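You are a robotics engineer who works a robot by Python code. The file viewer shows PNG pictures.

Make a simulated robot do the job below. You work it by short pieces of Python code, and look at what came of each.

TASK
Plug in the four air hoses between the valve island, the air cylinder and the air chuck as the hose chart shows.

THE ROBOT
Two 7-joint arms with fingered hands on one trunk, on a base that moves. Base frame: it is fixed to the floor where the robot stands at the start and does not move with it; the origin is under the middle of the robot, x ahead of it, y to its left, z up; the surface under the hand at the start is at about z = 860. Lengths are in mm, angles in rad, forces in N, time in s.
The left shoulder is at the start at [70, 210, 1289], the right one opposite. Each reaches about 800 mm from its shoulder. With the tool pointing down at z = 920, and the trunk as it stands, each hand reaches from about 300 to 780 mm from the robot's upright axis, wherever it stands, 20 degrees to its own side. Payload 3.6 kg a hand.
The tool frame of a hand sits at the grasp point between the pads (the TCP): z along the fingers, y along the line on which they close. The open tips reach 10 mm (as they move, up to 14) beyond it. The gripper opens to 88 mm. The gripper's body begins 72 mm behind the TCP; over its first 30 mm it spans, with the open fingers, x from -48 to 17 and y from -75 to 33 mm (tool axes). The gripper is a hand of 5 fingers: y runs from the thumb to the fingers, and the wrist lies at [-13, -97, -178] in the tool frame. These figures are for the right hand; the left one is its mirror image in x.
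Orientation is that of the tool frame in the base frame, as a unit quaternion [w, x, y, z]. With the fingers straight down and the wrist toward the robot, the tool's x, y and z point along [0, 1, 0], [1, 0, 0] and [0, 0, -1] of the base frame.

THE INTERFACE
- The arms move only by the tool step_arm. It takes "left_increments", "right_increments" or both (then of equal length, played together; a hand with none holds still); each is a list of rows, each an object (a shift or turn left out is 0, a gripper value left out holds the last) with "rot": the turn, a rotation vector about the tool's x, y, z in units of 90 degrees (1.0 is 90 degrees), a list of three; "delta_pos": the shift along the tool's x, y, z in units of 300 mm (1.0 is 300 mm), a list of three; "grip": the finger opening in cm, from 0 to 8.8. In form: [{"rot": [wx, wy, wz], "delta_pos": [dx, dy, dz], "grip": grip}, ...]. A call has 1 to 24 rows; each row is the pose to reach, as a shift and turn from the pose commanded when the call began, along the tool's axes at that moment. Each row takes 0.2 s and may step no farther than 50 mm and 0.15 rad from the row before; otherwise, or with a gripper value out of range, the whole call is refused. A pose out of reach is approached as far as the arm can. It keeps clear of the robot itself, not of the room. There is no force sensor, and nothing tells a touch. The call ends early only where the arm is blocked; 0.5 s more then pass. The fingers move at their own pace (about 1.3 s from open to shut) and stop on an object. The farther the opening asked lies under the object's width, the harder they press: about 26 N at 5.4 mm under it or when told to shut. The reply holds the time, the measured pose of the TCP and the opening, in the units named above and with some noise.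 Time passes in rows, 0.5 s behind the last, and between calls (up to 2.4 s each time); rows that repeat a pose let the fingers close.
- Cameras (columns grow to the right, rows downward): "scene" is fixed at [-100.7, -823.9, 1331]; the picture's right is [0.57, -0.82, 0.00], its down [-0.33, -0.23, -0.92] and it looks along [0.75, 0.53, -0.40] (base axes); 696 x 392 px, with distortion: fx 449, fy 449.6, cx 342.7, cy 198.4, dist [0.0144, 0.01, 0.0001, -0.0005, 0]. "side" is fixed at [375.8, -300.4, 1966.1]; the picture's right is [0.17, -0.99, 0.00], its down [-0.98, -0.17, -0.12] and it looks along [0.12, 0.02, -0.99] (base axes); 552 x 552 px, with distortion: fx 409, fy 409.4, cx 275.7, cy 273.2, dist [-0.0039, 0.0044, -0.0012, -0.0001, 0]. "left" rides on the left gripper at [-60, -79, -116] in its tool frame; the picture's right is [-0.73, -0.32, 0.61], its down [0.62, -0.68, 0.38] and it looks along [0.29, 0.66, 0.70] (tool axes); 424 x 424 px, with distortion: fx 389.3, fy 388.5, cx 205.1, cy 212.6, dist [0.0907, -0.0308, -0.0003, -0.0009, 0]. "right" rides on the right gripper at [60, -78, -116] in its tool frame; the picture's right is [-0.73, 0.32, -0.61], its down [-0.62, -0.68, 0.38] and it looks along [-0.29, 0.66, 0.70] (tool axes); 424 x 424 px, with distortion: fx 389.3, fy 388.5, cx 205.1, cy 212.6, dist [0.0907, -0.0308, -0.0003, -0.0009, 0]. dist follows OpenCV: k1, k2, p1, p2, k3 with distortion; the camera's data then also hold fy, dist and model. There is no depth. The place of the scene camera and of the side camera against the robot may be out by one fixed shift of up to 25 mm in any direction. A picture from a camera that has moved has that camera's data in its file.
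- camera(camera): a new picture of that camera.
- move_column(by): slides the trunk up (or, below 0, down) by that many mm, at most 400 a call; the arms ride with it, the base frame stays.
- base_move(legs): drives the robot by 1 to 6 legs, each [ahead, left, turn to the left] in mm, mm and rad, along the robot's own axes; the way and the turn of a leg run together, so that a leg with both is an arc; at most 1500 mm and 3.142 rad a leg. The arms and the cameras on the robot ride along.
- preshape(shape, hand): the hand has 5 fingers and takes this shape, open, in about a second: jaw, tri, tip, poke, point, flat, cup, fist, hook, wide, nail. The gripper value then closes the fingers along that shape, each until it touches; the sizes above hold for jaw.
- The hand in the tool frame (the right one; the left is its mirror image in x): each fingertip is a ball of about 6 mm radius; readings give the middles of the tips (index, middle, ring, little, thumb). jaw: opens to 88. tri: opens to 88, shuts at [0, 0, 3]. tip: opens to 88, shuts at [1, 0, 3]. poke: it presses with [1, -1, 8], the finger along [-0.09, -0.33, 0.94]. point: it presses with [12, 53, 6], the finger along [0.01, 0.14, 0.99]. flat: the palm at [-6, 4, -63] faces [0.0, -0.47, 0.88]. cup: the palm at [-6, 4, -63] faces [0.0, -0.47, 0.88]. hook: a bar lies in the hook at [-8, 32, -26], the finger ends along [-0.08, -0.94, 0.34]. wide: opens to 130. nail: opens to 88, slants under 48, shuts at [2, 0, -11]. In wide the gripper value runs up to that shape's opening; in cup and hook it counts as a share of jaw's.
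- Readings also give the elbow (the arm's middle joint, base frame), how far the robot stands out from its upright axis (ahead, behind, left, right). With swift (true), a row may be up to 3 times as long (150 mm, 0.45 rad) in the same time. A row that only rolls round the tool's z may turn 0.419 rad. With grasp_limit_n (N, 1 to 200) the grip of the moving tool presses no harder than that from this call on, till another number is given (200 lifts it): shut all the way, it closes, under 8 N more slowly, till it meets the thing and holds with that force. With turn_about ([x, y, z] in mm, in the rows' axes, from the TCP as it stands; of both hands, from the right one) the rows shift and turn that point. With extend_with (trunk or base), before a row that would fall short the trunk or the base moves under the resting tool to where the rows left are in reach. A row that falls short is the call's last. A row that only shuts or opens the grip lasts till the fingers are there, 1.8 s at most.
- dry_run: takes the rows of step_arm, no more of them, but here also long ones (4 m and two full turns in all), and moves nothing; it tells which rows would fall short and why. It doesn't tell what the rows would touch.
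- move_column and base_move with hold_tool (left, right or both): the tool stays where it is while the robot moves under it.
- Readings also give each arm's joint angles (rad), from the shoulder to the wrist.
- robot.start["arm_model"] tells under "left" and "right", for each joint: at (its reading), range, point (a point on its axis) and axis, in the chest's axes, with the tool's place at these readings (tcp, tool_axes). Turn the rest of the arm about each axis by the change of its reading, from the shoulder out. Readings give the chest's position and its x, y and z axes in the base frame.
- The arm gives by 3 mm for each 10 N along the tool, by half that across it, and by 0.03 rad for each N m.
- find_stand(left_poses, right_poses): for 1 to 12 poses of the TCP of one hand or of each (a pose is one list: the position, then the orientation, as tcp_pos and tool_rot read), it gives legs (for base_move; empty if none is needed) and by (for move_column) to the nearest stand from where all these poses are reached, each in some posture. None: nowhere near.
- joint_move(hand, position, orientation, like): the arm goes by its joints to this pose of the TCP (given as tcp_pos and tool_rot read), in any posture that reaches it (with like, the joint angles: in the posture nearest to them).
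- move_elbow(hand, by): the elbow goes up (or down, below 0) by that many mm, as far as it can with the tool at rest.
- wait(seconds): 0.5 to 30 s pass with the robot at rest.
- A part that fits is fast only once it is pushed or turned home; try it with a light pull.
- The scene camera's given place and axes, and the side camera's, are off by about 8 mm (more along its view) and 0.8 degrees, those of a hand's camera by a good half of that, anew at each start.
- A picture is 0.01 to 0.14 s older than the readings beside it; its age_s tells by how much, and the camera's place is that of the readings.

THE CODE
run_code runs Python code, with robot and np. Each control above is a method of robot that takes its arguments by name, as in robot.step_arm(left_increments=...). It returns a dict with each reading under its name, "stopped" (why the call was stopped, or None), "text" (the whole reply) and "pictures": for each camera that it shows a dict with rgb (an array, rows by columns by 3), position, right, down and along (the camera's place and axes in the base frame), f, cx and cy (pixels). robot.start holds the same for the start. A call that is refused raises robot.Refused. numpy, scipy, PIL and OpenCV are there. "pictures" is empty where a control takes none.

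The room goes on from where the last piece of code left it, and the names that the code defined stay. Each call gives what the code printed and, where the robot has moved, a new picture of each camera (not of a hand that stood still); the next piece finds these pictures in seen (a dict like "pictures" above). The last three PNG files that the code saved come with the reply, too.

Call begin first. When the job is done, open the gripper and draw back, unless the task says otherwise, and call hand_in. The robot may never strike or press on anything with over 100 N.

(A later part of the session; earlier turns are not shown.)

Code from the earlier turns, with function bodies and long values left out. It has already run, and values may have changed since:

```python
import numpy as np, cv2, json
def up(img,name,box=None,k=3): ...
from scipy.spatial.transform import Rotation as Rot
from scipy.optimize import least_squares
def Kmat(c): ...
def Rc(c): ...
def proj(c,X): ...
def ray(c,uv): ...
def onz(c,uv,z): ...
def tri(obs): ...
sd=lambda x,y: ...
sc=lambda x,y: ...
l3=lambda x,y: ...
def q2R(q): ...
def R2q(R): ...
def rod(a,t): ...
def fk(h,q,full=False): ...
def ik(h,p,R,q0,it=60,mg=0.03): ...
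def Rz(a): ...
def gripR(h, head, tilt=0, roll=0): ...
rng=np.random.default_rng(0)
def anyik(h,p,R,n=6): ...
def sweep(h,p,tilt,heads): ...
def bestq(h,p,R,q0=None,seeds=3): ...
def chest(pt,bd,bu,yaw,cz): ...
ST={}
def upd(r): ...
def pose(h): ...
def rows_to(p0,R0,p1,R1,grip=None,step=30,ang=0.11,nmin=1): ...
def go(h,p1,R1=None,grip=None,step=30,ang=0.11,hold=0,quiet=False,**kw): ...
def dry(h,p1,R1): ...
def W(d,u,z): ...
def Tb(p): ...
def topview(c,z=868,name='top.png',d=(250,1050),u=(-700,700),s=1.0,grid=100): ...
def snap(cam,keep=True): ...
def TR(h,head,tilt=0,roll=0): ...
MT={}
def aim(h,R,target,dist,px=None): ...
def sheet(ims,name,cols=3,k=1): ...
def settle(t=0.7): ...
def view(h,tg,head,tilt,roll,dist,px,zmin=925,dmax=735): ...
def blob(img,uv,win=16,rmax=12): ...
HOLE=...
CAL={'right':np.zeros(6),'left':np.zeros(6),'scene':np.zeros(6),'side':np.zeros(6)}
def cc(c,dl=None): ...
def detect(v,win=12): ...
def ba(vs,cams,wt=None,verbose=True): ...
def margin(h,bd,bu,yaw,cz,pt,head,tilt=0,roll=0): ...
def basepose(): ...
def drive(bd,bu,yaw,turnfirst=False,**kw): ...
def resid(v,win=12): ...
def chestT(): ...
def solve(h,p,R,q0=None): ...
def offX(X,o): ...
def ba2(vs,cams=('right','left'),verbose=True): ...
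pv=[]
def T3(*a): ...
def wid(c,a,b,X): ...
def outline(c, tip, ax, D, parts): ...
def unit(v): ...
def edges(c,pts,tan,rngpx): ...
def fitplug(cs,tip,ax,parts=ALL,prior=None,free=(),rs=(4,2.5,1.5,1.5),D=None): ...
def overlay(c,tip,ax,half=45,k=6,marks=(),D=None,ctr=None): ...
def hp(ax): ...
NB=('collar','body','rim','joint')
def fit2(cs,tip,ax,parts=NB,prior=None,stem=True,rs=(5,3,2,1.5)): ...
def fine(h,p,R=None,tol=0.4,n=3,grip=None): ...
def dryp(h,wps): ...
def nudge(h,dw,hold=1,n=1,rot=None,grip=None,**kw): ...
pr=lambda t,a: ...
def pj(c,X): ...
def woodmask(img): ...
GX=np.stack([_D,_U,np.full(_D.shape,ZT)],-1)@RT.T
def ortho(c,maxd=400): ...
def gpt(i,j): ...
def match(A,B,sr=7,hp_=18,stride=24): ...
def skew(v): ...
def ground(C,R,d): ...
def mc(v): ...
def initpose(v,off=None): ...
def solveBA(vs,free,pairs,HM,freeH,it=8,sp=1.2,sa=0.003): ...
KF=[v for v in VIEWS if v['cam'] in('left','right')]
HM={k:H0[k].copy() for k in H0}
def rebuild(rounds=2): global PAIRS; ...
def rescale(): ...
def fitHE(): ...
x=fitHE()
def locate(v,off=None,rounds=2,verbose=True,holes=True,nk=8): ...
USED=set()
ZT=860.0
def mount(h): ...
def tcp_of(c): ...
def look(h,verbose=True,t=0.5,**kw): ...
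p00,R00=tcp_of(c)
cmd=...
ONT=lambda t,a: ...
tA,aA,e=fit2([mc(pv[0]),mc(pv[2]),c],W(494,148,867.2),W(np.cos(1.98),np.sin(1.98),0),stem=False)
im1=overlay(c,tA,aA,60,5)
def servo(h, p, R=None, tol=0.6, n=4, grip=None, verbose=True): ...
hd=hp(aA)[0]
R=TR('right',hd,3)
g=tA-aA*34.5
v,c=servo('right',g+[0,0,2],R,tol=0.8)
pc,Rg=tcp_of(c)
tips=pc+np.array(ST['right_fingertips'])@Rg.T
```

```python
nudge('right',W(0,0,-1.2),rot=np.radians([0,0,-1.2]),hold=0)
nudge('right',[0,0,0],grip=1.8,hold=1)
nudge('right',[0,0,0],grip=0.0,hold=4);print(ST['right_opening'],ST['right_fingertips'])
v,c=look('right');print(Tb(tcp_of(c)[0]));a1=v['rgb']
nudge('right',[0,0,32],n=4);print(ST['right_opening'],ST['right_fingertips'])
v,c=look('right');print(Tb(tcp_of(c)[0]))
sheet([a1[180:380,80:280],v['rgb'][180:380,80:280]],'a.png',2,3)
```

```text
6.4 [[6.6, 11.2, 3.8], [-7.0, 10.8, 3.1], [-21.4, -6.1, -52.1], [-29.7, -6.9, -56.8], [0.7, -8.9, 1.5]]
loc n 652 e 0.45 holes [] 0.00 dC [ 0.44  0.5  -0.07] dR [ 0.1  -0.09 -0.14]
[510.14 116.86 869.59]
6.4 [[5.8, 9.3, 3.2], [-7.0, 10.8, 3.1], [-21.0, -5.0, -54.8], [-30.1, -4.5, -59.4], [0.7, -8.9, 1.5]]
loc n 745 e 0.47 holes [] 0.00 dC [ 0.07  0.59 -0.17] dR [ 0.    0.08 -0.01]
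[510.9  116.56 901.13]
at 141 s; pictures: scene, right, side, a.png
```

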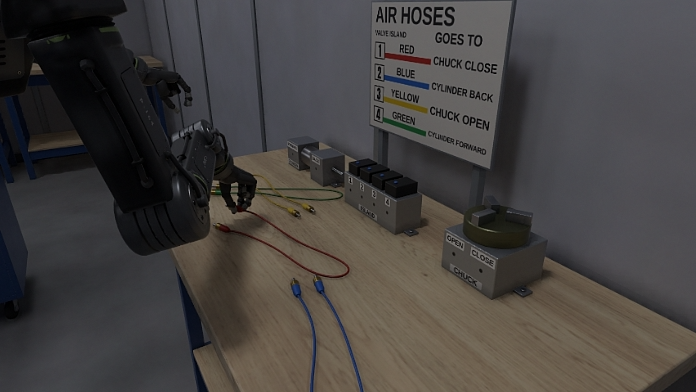

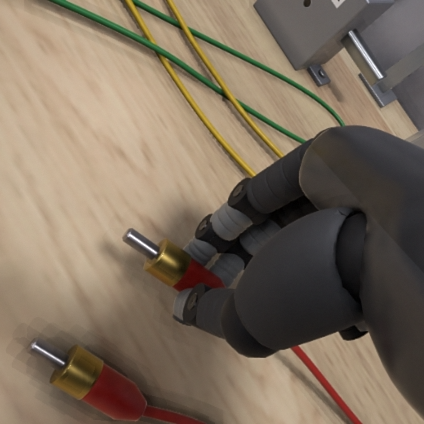

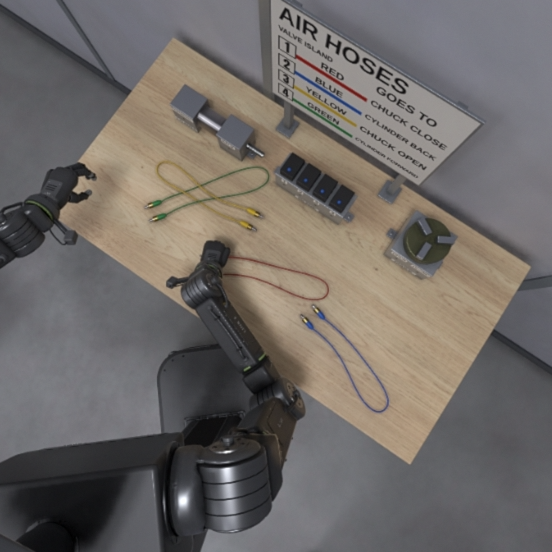

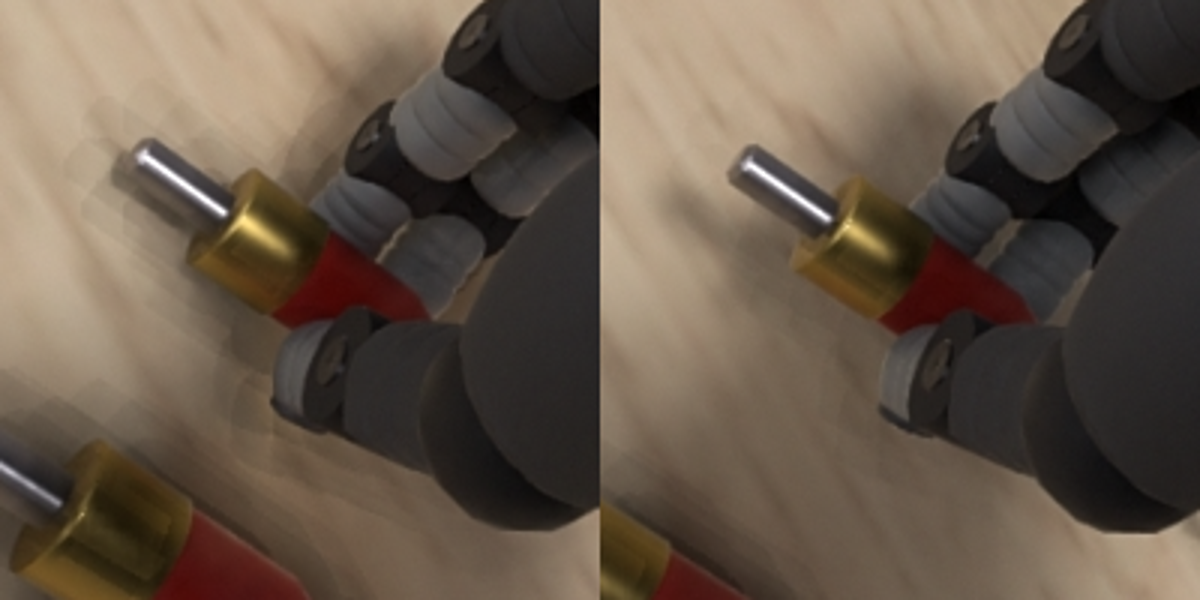

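```python
def spheres(h,p,R,q=None):
    sg=1 if h=='right' else -1
    S_=[((0,0,-5),25),((-10*sg,0,-45),50),((-12*sg,-35,-90),55),((-13*sg,-65,-135),50),((-13*sg,-97,-178),55),((60*sg,-79,-116),32),((-13*sg,-130,-222),60)]
    out=[(p+R@np.array(a,float),r) for a,r in S_]
    if q is not None:
        cp,cR=chestT();pts=fk(h,q,True)[2]@cR.T+cp
        for f in(0,.25,.5,.75):out.append((pts[3]*(1-f)+pts[5]*f,60))
    return out
def clear(A,B): return min(np.linalg.norm(a-b)-ra-rb for a,ra in A for b,rb in B)
BOX=[((775,-110,860),(860,105,972)),((775,165,860),(850,445,945)),((775,-380,860),(905,-245,995)),((905,-230,860),(960,215,1350)),((360,-600,0),(980,600,860))]
def envclear(A):
    m=1e9
    for a,r in A:
        t=Tb(a)
        for lo,hi in BOX:m=min(m,np.linalg.norm(np.maximum(0,np.maximum(np.array(lo)-t,t-np.array(hi))))-r)
    return m
def observer(h,tip,ax,n=400,dists=(190,220,260,300),minaz=40,top=5,face=False,pother=None):
    o='right' if h=='left' else 'left';po,Ro=pose(o) if pother is None else pother;So=spheres(o,po,Ro,np.array(ST[o+'_joint angles']));Co=po+Ro@MT[o][1]
    cp,cR=chestT();q0=np.array(ST[h+'_joint angles']);res=[];sg=1 if h=='right' else -1;yaw=basepose()[2]
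    pr=lambda v:unit(v-ax*(v@ax))
    for i in range(n):
        a=(yaw+sg*rng.uniform(60,200),rng.uniform(-35,35),-sg*rng.uniform(-15,50));R=TR(h,*a);d=rng.choice(dists);px=(205-sg*rng.uniform(70,130),rng.uniform(110,260))
        p=aim(h,R,tip-ax*10,d,px);Cc=p+R@MT[h][1];w=unit(Cc-tip)
        az=np.degrees(np.arccos(pr(w)@pr(Co-tip)));az=min(az,180-az)
        if az<minaz or w@ax<-0.45 or w@ax>0.8:continue
        if face and Tb(w)[0]>-0.2:continue
        Sh=spheres(h,p,R)
        if envclear(Sh)<20 or clear(Sh,So)<25:continue
        q,ok=ik(h,cR.T@(p-cp),cR.T@R,q0,40,0.12)
        if not ok or q[1]<-0.2:continue
        Sh=spheres(h,p,R,q);cl=clear(Sh,So)
        if cl<25 or envclear(Sh)<20:continue
        res.append((np.sin(np.radians(az))*np.sqrt(1-(w@ax)**2)/d*200,np.array(a),d,az,w@ax,cl,p,R,q))
    res.sort(key=lambda r:-r[0])
    for r in res[:top]:print('%.2f'%r[0],r[1],r[2],'az %.0f ax %.2f cl %.0f'%r[3:6],Tb(r[6]),r[8])
    return res[:top]
pc,Rg=tcp_of(c)
t1,a1_,e=fit2([c],pc+Rg@[34.5,0,1.5],Rg[:,0],('collar','rim','joint'),prior=lambda t,a:[(Rg.T@(t-a*34-pc))[1]*2,(Rg.T@a)[1]*20]);print(Rg.T@(t1-pc),Rg.T@a1_,e)
res=observer('left',t1,a1_,1500,minaz=30)
```

```text
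[34.43 -1.86  1.51] [ 1.   -0.05  0.01] 0.109830416262143
0.70 [-80.86  15.33  47.88] 190 az 47 ax 0.40 cl 28 [453.23 182.77 905.55] [-0.02 -0.07 -0.32  1.26 -1.2   0.49  1.21]
0.68 [-96.24 -10.82  38.61] 190 az 46 ax 0.42 cl 26 [446.06 202.2  905.02] [ 0.31  0.36 -1.11  1.44 -1.25 -0.27  1.63]
0.66 [-73.85  21.28  44.15] 190 az 44 ax 0.42 cl 35 [450.8  190.35 903.08] [-0.02 -0.05 -0.34  1.29 -1.24  0.42  1.37]
0.60 [-70.62 -16.55  46.85] 260 az 51 ax -0.09 cl 28 [363.17 130.24 918.39] [ 0.23  0.27 -1.53  1.55 -1.31 -1.29  1.64]
0.59 [-95.21 -30.93  35.27] 260 az 51 ax 0.18 cl 25 [363.65 168.99 915.25] [ 0.43  0.46 -1.64  1.71 -1.08 -1.07  1.38]
at 141 s; pictures: none, as the robot has not moved
```

```python
go('right',W(530,100,965),TR('right',100,3,0))
v,c=look('right');pc,Rg=tcp_of(c)
IH=dict(t=np.array([34.4,-1.9,1.5]),a=unit([1,-.05,.01]))
def inhand(c,IH):
    pc,Rg=tcp_of(c);return pc+Rg@IH['t'],Rg@IH['a']
t1,a1_=inhand(c,IH)
res=observer('left',t1,a1_,2500,minaz=30)
```

```text
right at [ 522.1 -128.4  965.2] err [-1.65  0.39  0.2 ] [ 0.5  -0.09  0.12] open 6.7 q [ 0.   -0.03 -0.19  1.94 -0.41 -1.41  0.7 ]
loc n 477 e 0.62 holes [] 0.00 dC [ 1.01  1.27 -0.24] dR [-0.13  0.   -0.04]
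0.91 [-90.18  -6.71  48.97] 190 az 60 ax 0.04 cl 35 [468.93 171.69 943.59] [ 0.3   0.29 -1.16  1.44 -1.56 -0.43  1.95]
0.89 [-82.13  -8.8   46.01] 190 az 58 ax -0.11 cl 33 [459.71 166.33 941.89] [ 0.41  0.29 -1.4   1.49 -1.19 -0.78  1.71]
0.86 [-58.88  18.11  44.36] 190 az 55 ax -0.11 cl 47 [455.72 164.86 932.03] [ 0.28  0.26 -1.23  1.45 -1.32 -0.69  2.04]
0.81 [-64.99  13.84  43.45] 190 az 50 ax -0.05 cl 32 [457.87 169.96 948.54] [ 0.33  0.31 -1.25  1.54 -1.16 -0.65  1.87]
0.81 [-99.69  -6.22  44.34] 190 az 53 ax 0.27 cl 32 [477.64 192.04 957.38] [ 0.29  0.29 -0.93  1.47 -1.08 -0.03  1.41]
at 143 s; pictures: scene, right, side
```

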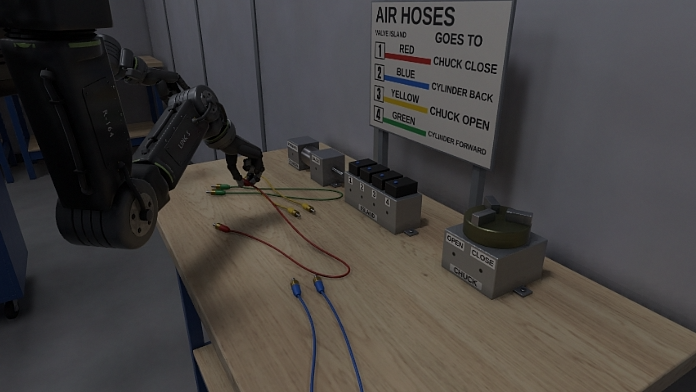

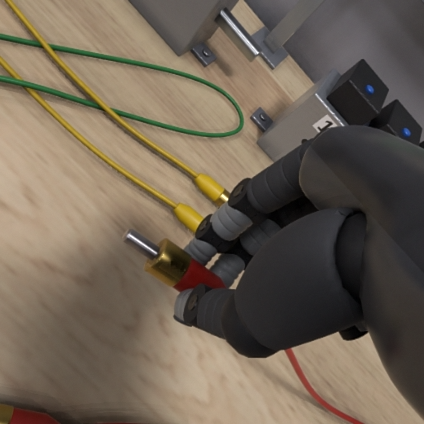

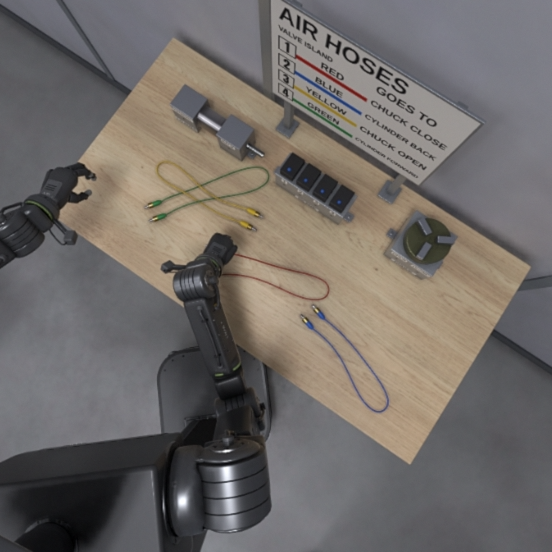

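```python
r_=res[2];pL,RL=r_[6],r_[7]
print(dryp('left',[(pL+W(-10,110,25),RL),(pL+W(-10,15,8),RL)]))
go('left',pL+W(-10,110,25),RL);go('left',pL+W(-10,15,8),RL)
vL,cL=look('left');v,c=look('right',t=0)
t1,a1_=inhand(c,IH)
OWN=('collar','rim','joint')
t,a,e=fit2([c,cL],t1,a1_,[OWN,OWN]);pc,Rg=tcp_of(c);print(Rg.T@(t-pc),Rg.T@a,e)
sheet([overlay(c,t,a,50,6),overlay(cL,t,a,50,6)],'a.png',2)
```

```text
every row is in reach
left at [518.5  66.1 956.8] err [-1.07  0.83 -0.23] [0.3  0.37 0.01] open 18.6 q [ 0.22  0.38 -0.89  1.53 -1.28 -0.36  1.97]
left at [483.  -24.1 940.7] err [ 2.83 -2.93  0.67] [-0.07 -0.02  0.26] open 18.6 q [ 0.12  0.24 -0.98  1.52 -1.41 -0.5   1.95]
loc n 535 e 0.55 holes ['B'] 0.16 dC [-0.18  1.17 -1.09] dR [-0.05 -0.11 -0.12]
loc n 479 e 0.58 holes [] 0.00 dC [-0.24  0.89  0.58] dR [-0.13 -0.03 -0.15]
[32.68 -1.42  3.4 ] [ 1.   -0.07  0.05] 0.26666302063771746
at 147 s; pictures: scene, left, side, a.png
```

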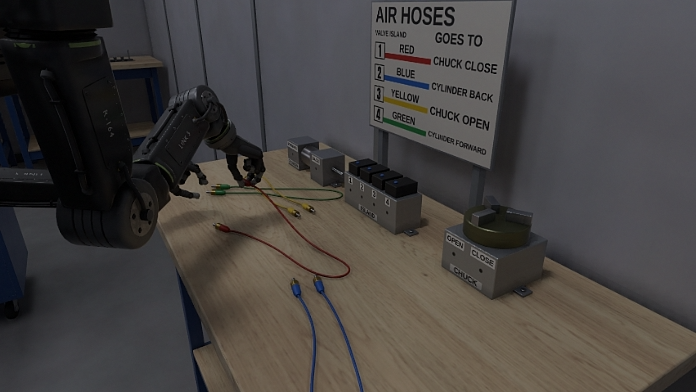

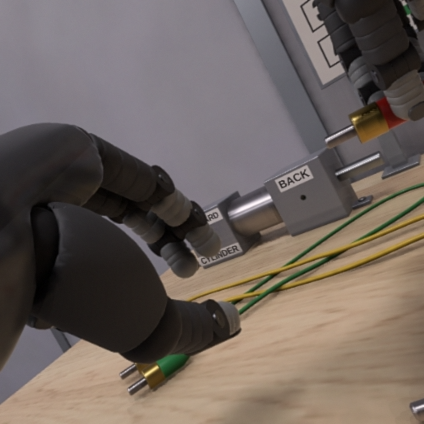

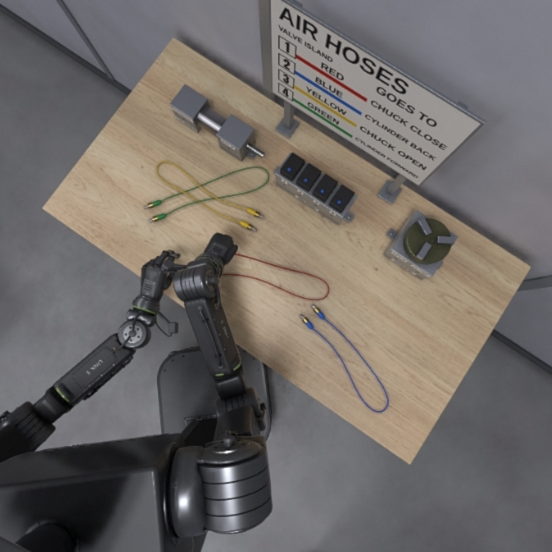

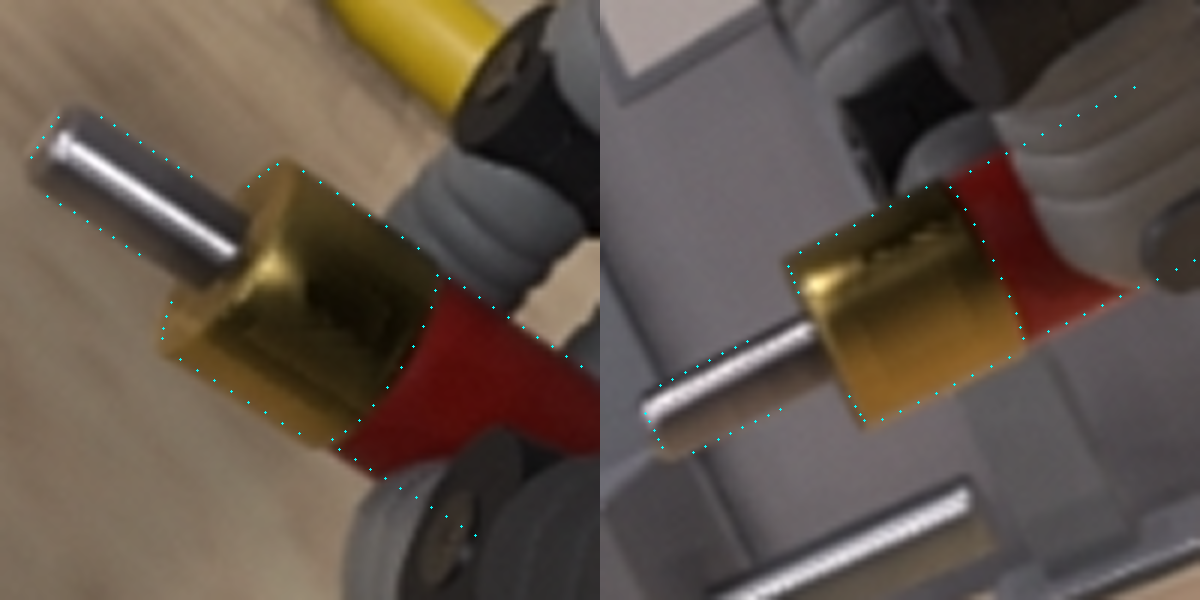

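```python
IH=dict(t=Rg.T@(t-pc),a=Rg.T@a)
def plugR(h,IH,head=0,roll=0,pitch=0):
    # tool orientation that puts the held plug's axis at this heading
    R0=TR(h,head,0,roll);f=W(np.cos(np.radians(head))*np.cos(np.radians(pitch)),np.sin(np.radians(head))*np.cos(np.radians(pitch)),np.sin(np.radians(pitch)));a=R0@IH['a']
    w=np.cross(a,f);return Rot.from_rotvec(w/np.linalg.norm(w)*np.arcsin(np.linalg.norm(w))).as_matrix()@R0
go('left',pL+W(-10,110,25),RL);go('left',W(470,400,1020),TR('left',-70,5,25))
RI=plugR('right',IH)
wp=[(W(590,10,925),TR('right',95,3)),(W(660,-200,920),TR('right',50,3)),(W(670,-300,915),TR('right',15,3)),(W(665,-345,905),RI)]
print(dryp('right',wp))
go('right',*wp[0],step=20);a1=snap('side',False)['rgb']
print(dryp('right',wp[1:]))
go('right',*wp[1],step=20)
print(dryp('right',wp[2:]))
```

```text
left at [519.1  65.9 956.7] err [-0.47  0.63 -0.33] [-0.23  0.04  0.01] open 18.6 q [ 0.22  0.38 -0.89  1.53 -1.31 -0.37  2.01]
left at [ 591.2  171.6 1023.1] err [-2.36  2.52  3.1 ] [-0.12 -0.14  0.19] open 18.6 q [ 1.01  0.66 -1.49  1.52  0.09 -0.46  1.31]
every row is in reach
right at [ 541.2 -235.5  927.2] err [0.18 0.07 2.2 ] [-0.03  0.04 -0.29] open 7.6 q [-0.07  0.16 -0.02  1.88 -0.22 -1.28  0.74]
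every row is in reach
right at [ 517.2 -458.   917.6] err [-0.44 -2.31 -2.4 ] [ 0.53 -0.17  0.41] open 6.7 q [-0.12  0.22  0.41  1.77 -0.28 -1.38  1.09]
every row is in reach
at 155 s; pictures: scene, right, left, side
```

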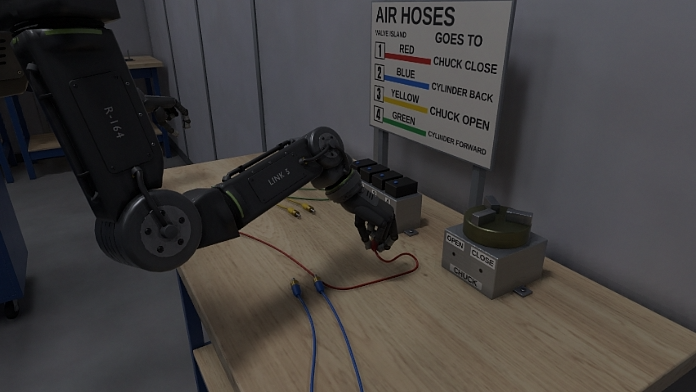

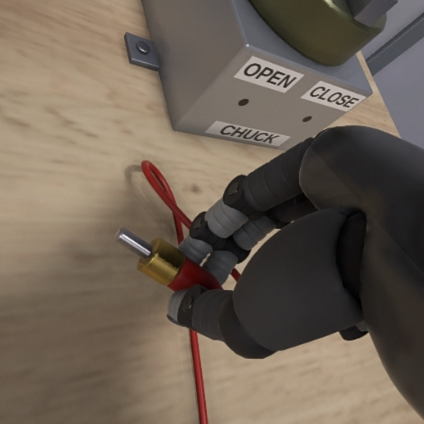

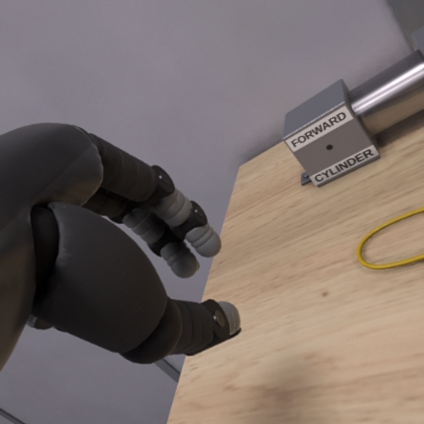

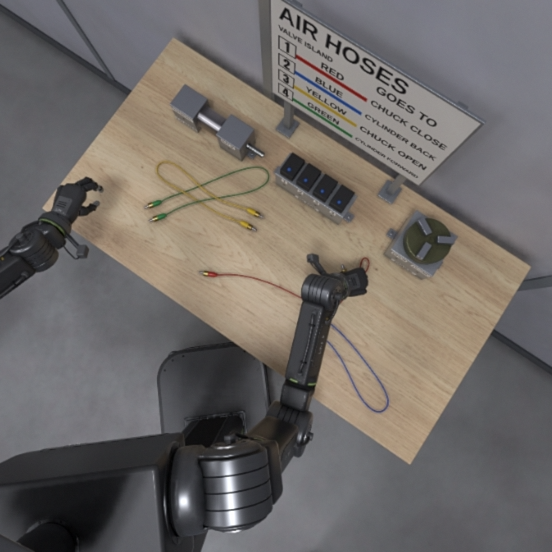

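```python
print(ST['right_fingertips']);b0=v['rgb'];v,c=look('right');b1=v['rgb']
go('right',*wp[2],step=15);go('right',*wp[3],step=15)
print(ST['right_fingertips']);v,c=look('right');b2=v['rgb']
sheet([b[190:370,90:270] for b in(b0,b1,b2)],'a.png',3,3)
```

```text
[[8.0, 8.8, 2.7], [-5.6, 9.5, 2.3], [-21.1, -2.5, -55.2], [-31.2, -4.5, -59.8], [0.7, -10.4, 1.8]]
loc n 287 e 0.67 holes ['C', 'O'] 0.11 dC [ 0.1   0.38 -0.99] dR [-0.08 -0.02 -0.04]
right at [ 483.  -550.7  914.4] err [-2.27  0.13 -0.6 ] [-0.07  0.13 -0.49] open 5.3 q [ 0.19  0.04  0.87  1.57 -0.69 -1.42  1.17]
right at [ 462.1 -589.2  905.1] err [0.04 0.51 0.1 ] [ 0.05 -0.23  0.44] open 4.5 q [ 0.4   0.06  1.15  1.41 -0.93 -1.38  1.28]
[[5.9, 12.0, 3.7], [-6.0, 3.6, 0.8], [-21.1, -2.5, -55.2], [-31.2, -4.5, -59.8], [10.2, -7.9, 2.3]]
loc n 239 e 0.50 holes [] 0.00 dC [ 0.81 -0.14 -0.1 ] dR [-0.18  0.17  0.02]
at 159 s; pictures: scene, right, side, a.png
```

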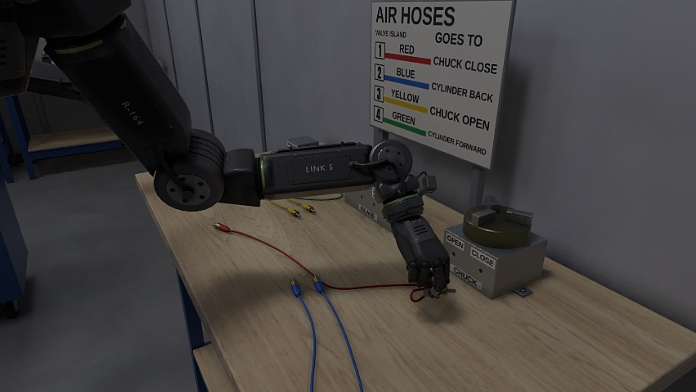

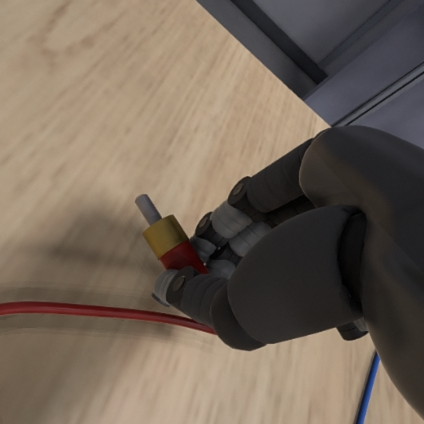

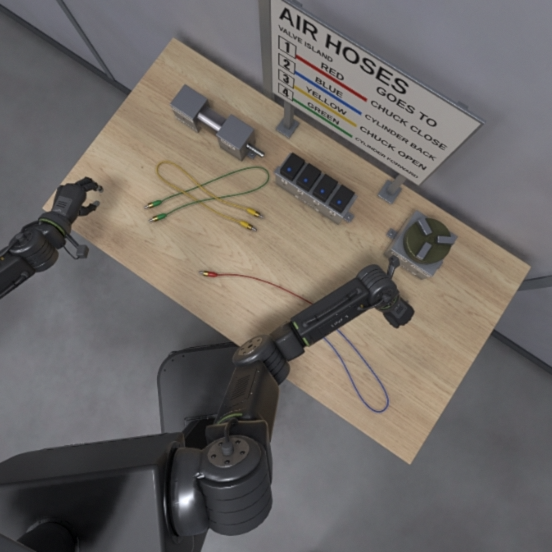

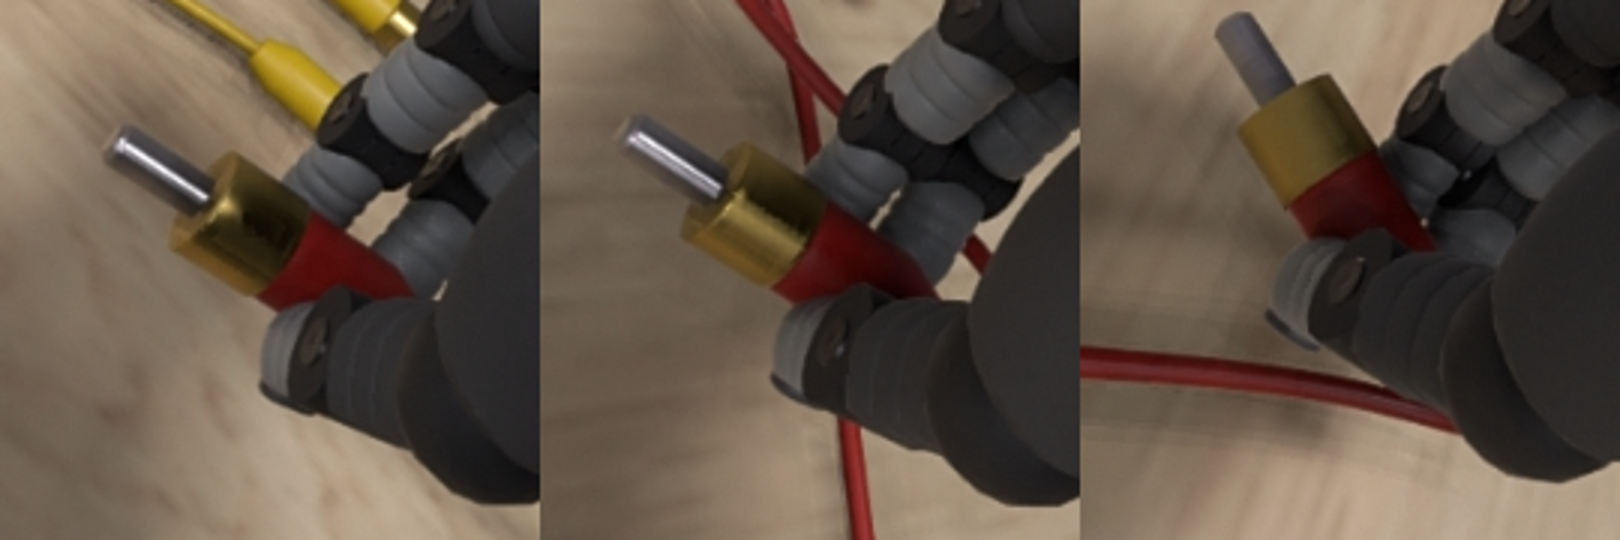

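```python
s_=snap('scene',False);up(np.clip(s_['rgb']*1.8,0,255).astype(np.uint8),'a.png',(280,220,500,330),6)
pc,Rg=tcp_of(c)
t,a,e=fit2([c],pc+Rg@[36,13,5],Rg@unit([1,.5,0.05]),OWN,prior=lambda t,a:[(Rg.T@(t-a*33-pc))[2]-2.5],rs=(8,5,3,2));print(Rg.T@(t-pc),Rg.T@a,e,hp(a))
sheet([overlay(c,t,a,60,5)],'b.png',1)
```

```text
[38.32 15.9   1.47] [0.88 0.46 0.1 ] 0.11722387889793398 (np.float64(-30.9), np.float64(-3.3))
at 159 s; pictures: a.png, b.png
```

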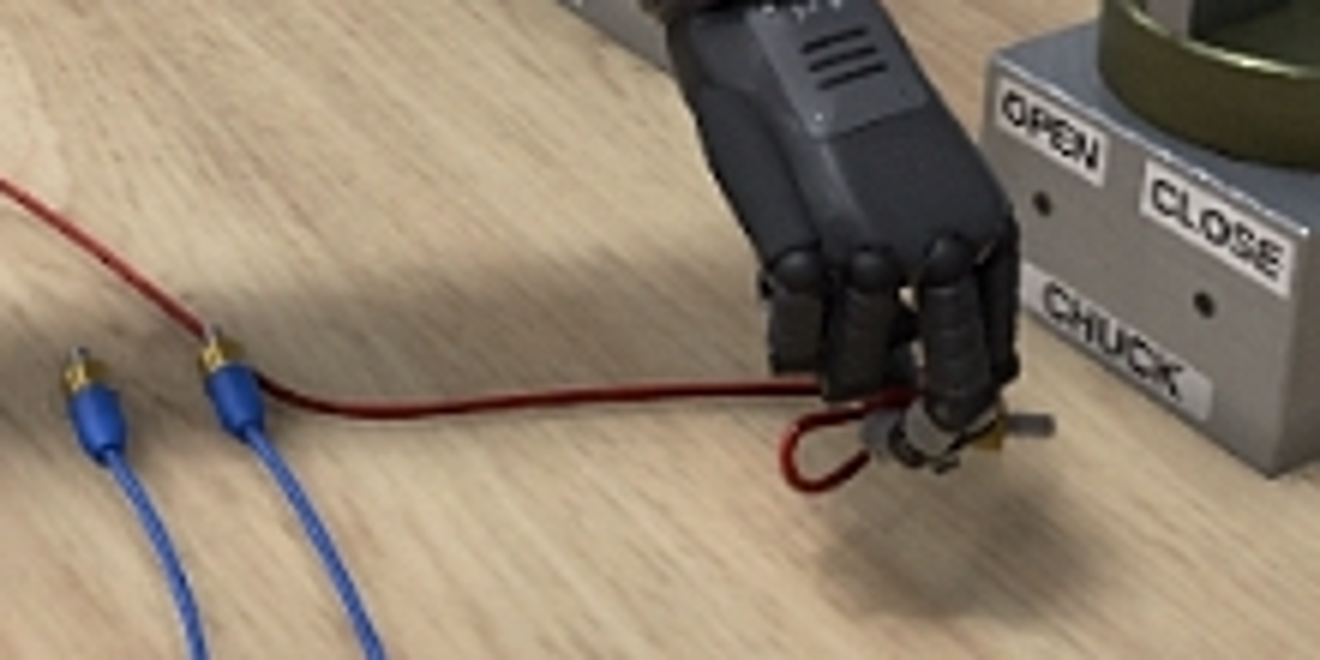

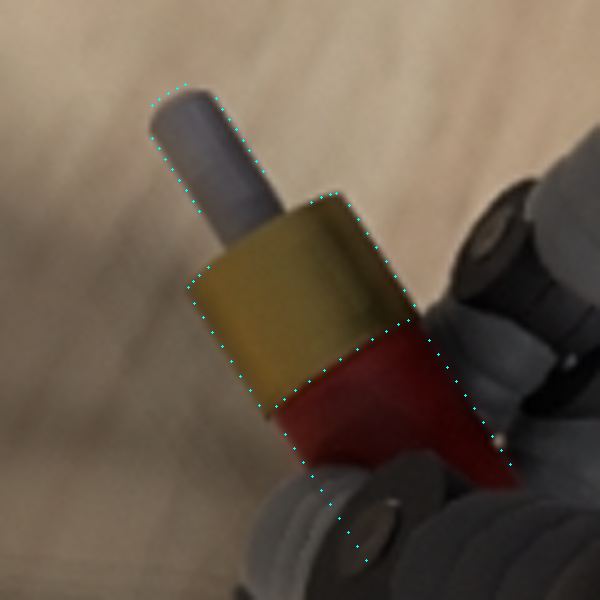

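```python
wp=[(W(620,-440,897),TR('right',0,3)),(W(590,-520,897),TR('right',-5,3)),(W(640,-500,890),TR('right',30,3)),(W(690,-460,880),TR('right',45,3))]
print(dryp('right',wp))
go('right',*wp[0],step=20);a1=snap('side',False);print(ST['right_fingertips'])
go('right',*wp[1],step=20);print(ST['right_fingertips'])
```

```text
every row is in reach
right at [ 381.1 -659.1  900.4] err [-0.61 -1.61  3.4 ] [-0.29 -0.11 -0.58] open 4.8 q [ 0.33  0.09  1.4   1.5  -0.81 -1.2   0.99]
[[5.9, 12.0, 3.7], [-6.1, 4.3, 0.2], [-21.1, -2.5, -55.2], [-31.2, -4.5, -59.8], [9.2, -7.8, 1.9]]
right at [ 323.7 -716.7  894.9] err [ 2.46  1.15 -2.1 ] [0.24 0.21 0.43] open 4.4 q [ 0.25  0.22  1.52  1.39 -0.72 -1.18  0.95]
[[5.9, 12.0, 3.7], [-6.1, 4.3, 0.2], [-21.1, -2.5, -55.2], [-31.2, -4.5, -59.8], [9.2, -7.8, 1.9]]
at 163 s; pictures: scene, right, side
```

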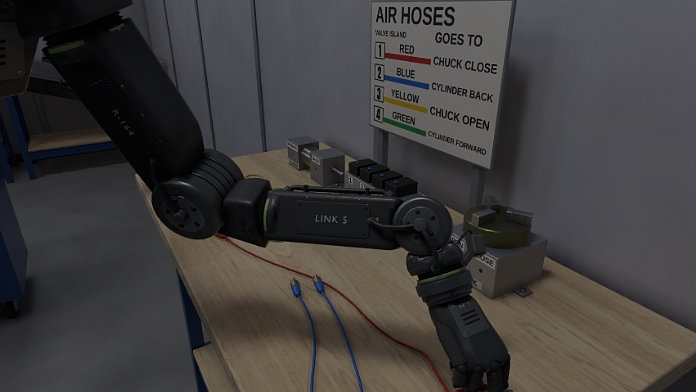

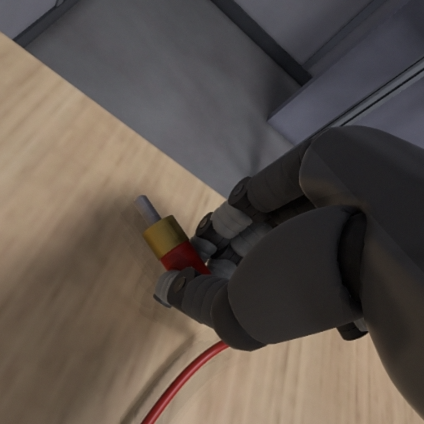

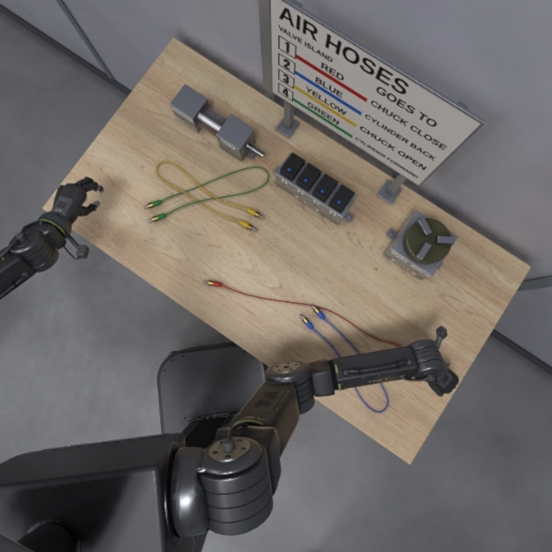

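```python
go('right',*wp[2],step=15);go('right',*wp[3],step=15)
v,c=look('right');pc,Rg=tcp_of(c);print(Tb(pc),ST['right_fingertips'])
t,a,e=fit2([c],pc+Rg@[38,16,1.5],Rg@unit([.88,.46,0.1]),OWN,prior=lambda t,a:[(Rg.T@(t-a*33-pc))[2]-1.0]);print(Rg.T@(t-pc),Rg.T@a,e,hp(a),Tb(t))
nudge('right',[0,0,871.0-pc[2]],n=3)
nudge('right',[0,0,0],grip=1.6,hold=1);nudge('right',[0,0,0],grip=3.0,hold=2)
nudge('right',[0,0,30],n=3)
v,c=look('right')
```

```text
right at [ 375.  -721.3  889.9] err [-0.03 -0.92 -0.1 ] [-0.03  0.02  0.  ] open 0.4 q [ 0.1   0.24  1.4   1.37 -0.27 -1.01  0.44]
right at [ 437.  -704.7  878.4] err [-0.11  0.02 -1.6 ] [-0.1   0.19 -0.22] open 0.0 q [ 0.11  0.29  1.27  1.25 -0.14 -0.93  0.29]
loc n 96 e 0.43 holes [] 0.00 dC [-0.42  0.25  0.02] dR [ 0.09  0.05 -0.04]
[ 689.77 -461.44  878.25] [[5.4, -5.2, -1.7], [-5.9, 9.0, 3.8], [-21.1, -2.5, -55.2], [-31.2, -4.5, -59.8], [-4.7, 5.7, -2.9]]
[41.17  6.46 -7.38] [ 0.96  0.07 -0.25] 0.03453759429177289 (np.float64(40.5), np.float64(17.6)) [ 723.22 -437.3   887.71]
loc n 73 e 0.50 holes [] 0.00 dC [ 0.75 -0.71 -1.39] dR [0.06 0.03 0.13]
at 172 s; pictures: scene, right, side
```

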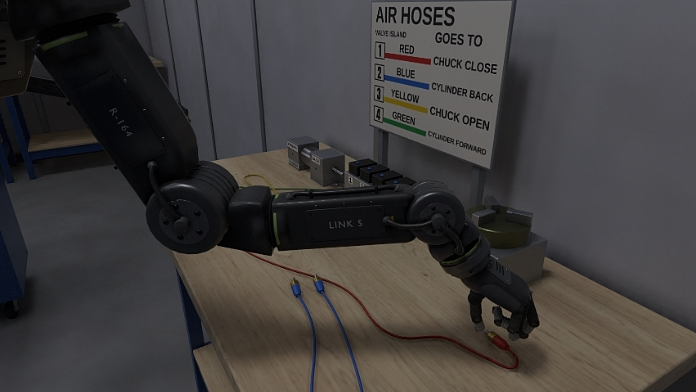

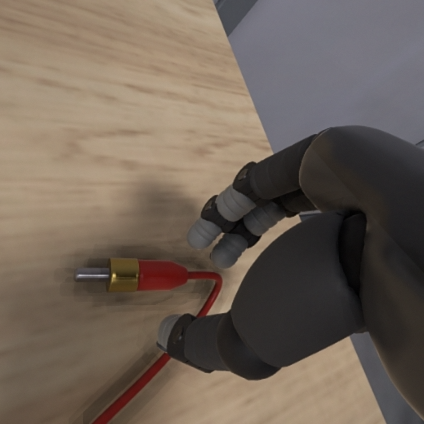

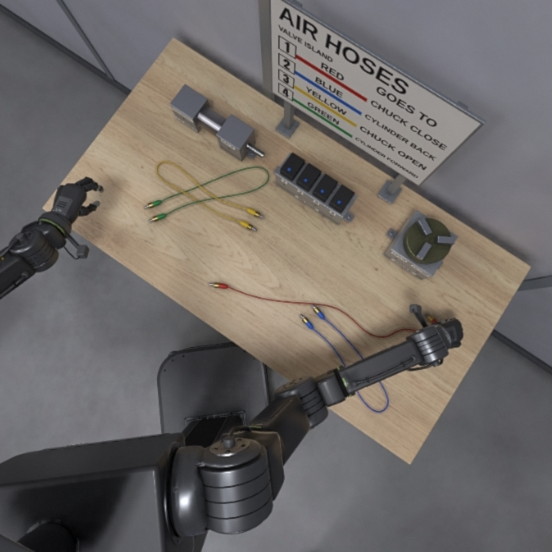

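```python
def plug0(c,tip_px,tail_px):
    t=onz(c,tip_px,ZT+7.3);e=onz(c,tail_px,ZT+7);a=unit(t-e);return t,a
t,a=plug0(c,(76,274),(187,276));t,a,e=fit2([c],t,a,prior=lambda t,a:[(t[2]-a[2]*25-ZT-7.15)*5,(a[2]-0.02)*200],stem=False);print(Tb(t),hp(a),e)
KF.append(v);vv=[v]
hd=hp(a)[0];g=t-a*29
go('right',g+[0,0,35]-a*25,TR('right',hd,7));v2,c2=look('right');KF.append(v2)
t,a,e=fit2([c,c2],t,a,prior=lambda t,a:[(t[2]-a[2]*25-ZT-7.15)*1,(a[2]-0.02)*100],stem=False);print(Tb(t),hp(a),e)
im=topview(c2,ZT+3,None,(600,780),(-540,-360),3.0,20)
sheet([overlay(c,t,a,67,4),overlay(c2,t,a,67,4),im],'a.png',3)
```

```text
[ 708.6  -427.15  867.66] (np.float64(79.5), np.float64(1.1)) 0.29698000913295225
right at [ 437.3 -728.2  901. ] err [ 0.63 -1.45 -0.59] [ 0.23 -0.25  0.03] open 28.8 q [-0.11  0.52  1.24  1.05  0.66 -0.98 -0.47]
loc n 212 e 0.53 holes [] 0.00 dC [-0.25 -0.42 -0.08] dR [ 0.    0.07 -0.05]
[ 708.68 -427.11  865.89] (np.float64(76.8), np.float64(-10.4)) 0.17445678931081576
at 174 s; pictures: scene, right, side, a.png
```

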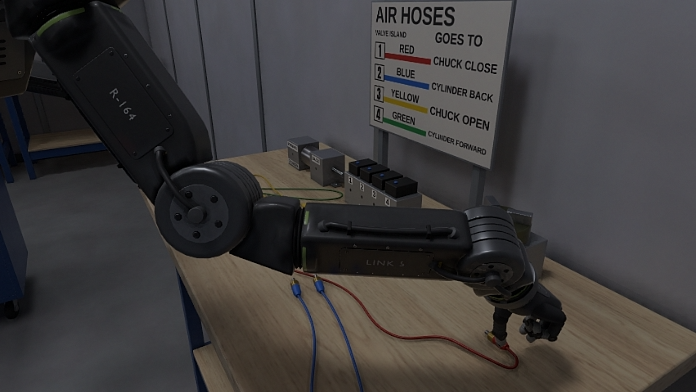

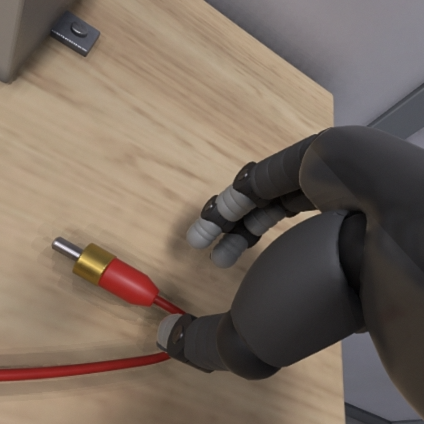

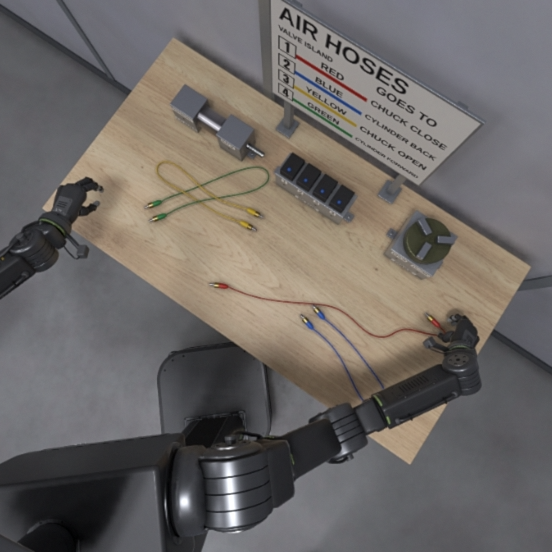

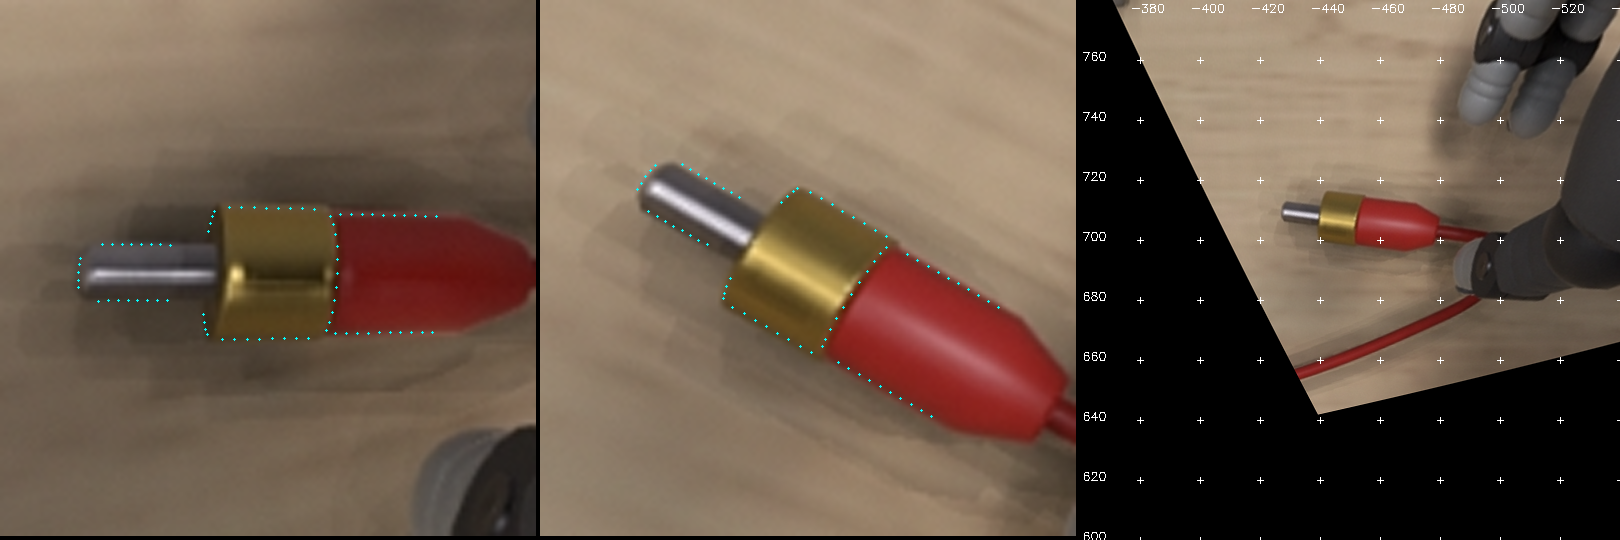

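```python
cs=[c2]
for dd,uu,zz in[(45,10,45),(-45,5,22)]:
    go('right',W(700+dd,-475+uu,868+zz),TR('right',78,0));v3,c3=look('right');KF.append(v3);cs.append(c3)
t,a,e=fit2(cs,t,a,stem=False,rs=(6,4,2,1.5));print(Tb(t),hp(a),e)
t_,a_,D,e=fitplug(cs,t,a,NB,free=('ls','rc','rb'),rs=(2,1.5));print(Tb(t_),hp(a_),D,e)
sheet([overlay(k,t,a,67,4) for k in cs],'a.png',3)
```

```text
right at [ 485.8 -733.7  911.5] err [ 0.71 -1.62 -1.5 ] [-0.05 -0.15  0.25] open 28.8 q [ 0.01  0.58  1.1   1.    0.43 -0.91 -0.31]
loc n 369 e 0.52 holes [] 0.00 dC [-0.51 -0.27 -1.56] dR [0.12 0.1  0.01]
right at [ 401.3 -695.6  891.4] err [0.18 3.71 1.4 ] [ 0.15  0.21 -0.27] open 28.8 q [-0.2   0.33  1.21  1.35  0.49 -0.97 -0.32]
loc n 663 e 0.51 holes [] 0.00 dC [ 0.23 -0.21 -0.36] dR [ 0.12 -0.01  0.1 ]
[ 708.58 -427.23  865.6 ] (np.float64(76.6), np.float64(-11.5)) 0.22553132715666585
[ 709.11 -428.02  864.27] (np.float64(75.5), np.float64(-13.6)) {'rs': 2.95, 'ls': np.float64(13.52933775535504), 'rc': np.float64(7.351155301335876), 'lc': 25.5, 'rb': np.float64(6.7645420650368795), 'lb': 40.0, 'le': 48.5, 're': 4.0} 0.06493778628973308
at 178 s; pictures: scene, right, side, a.png
```

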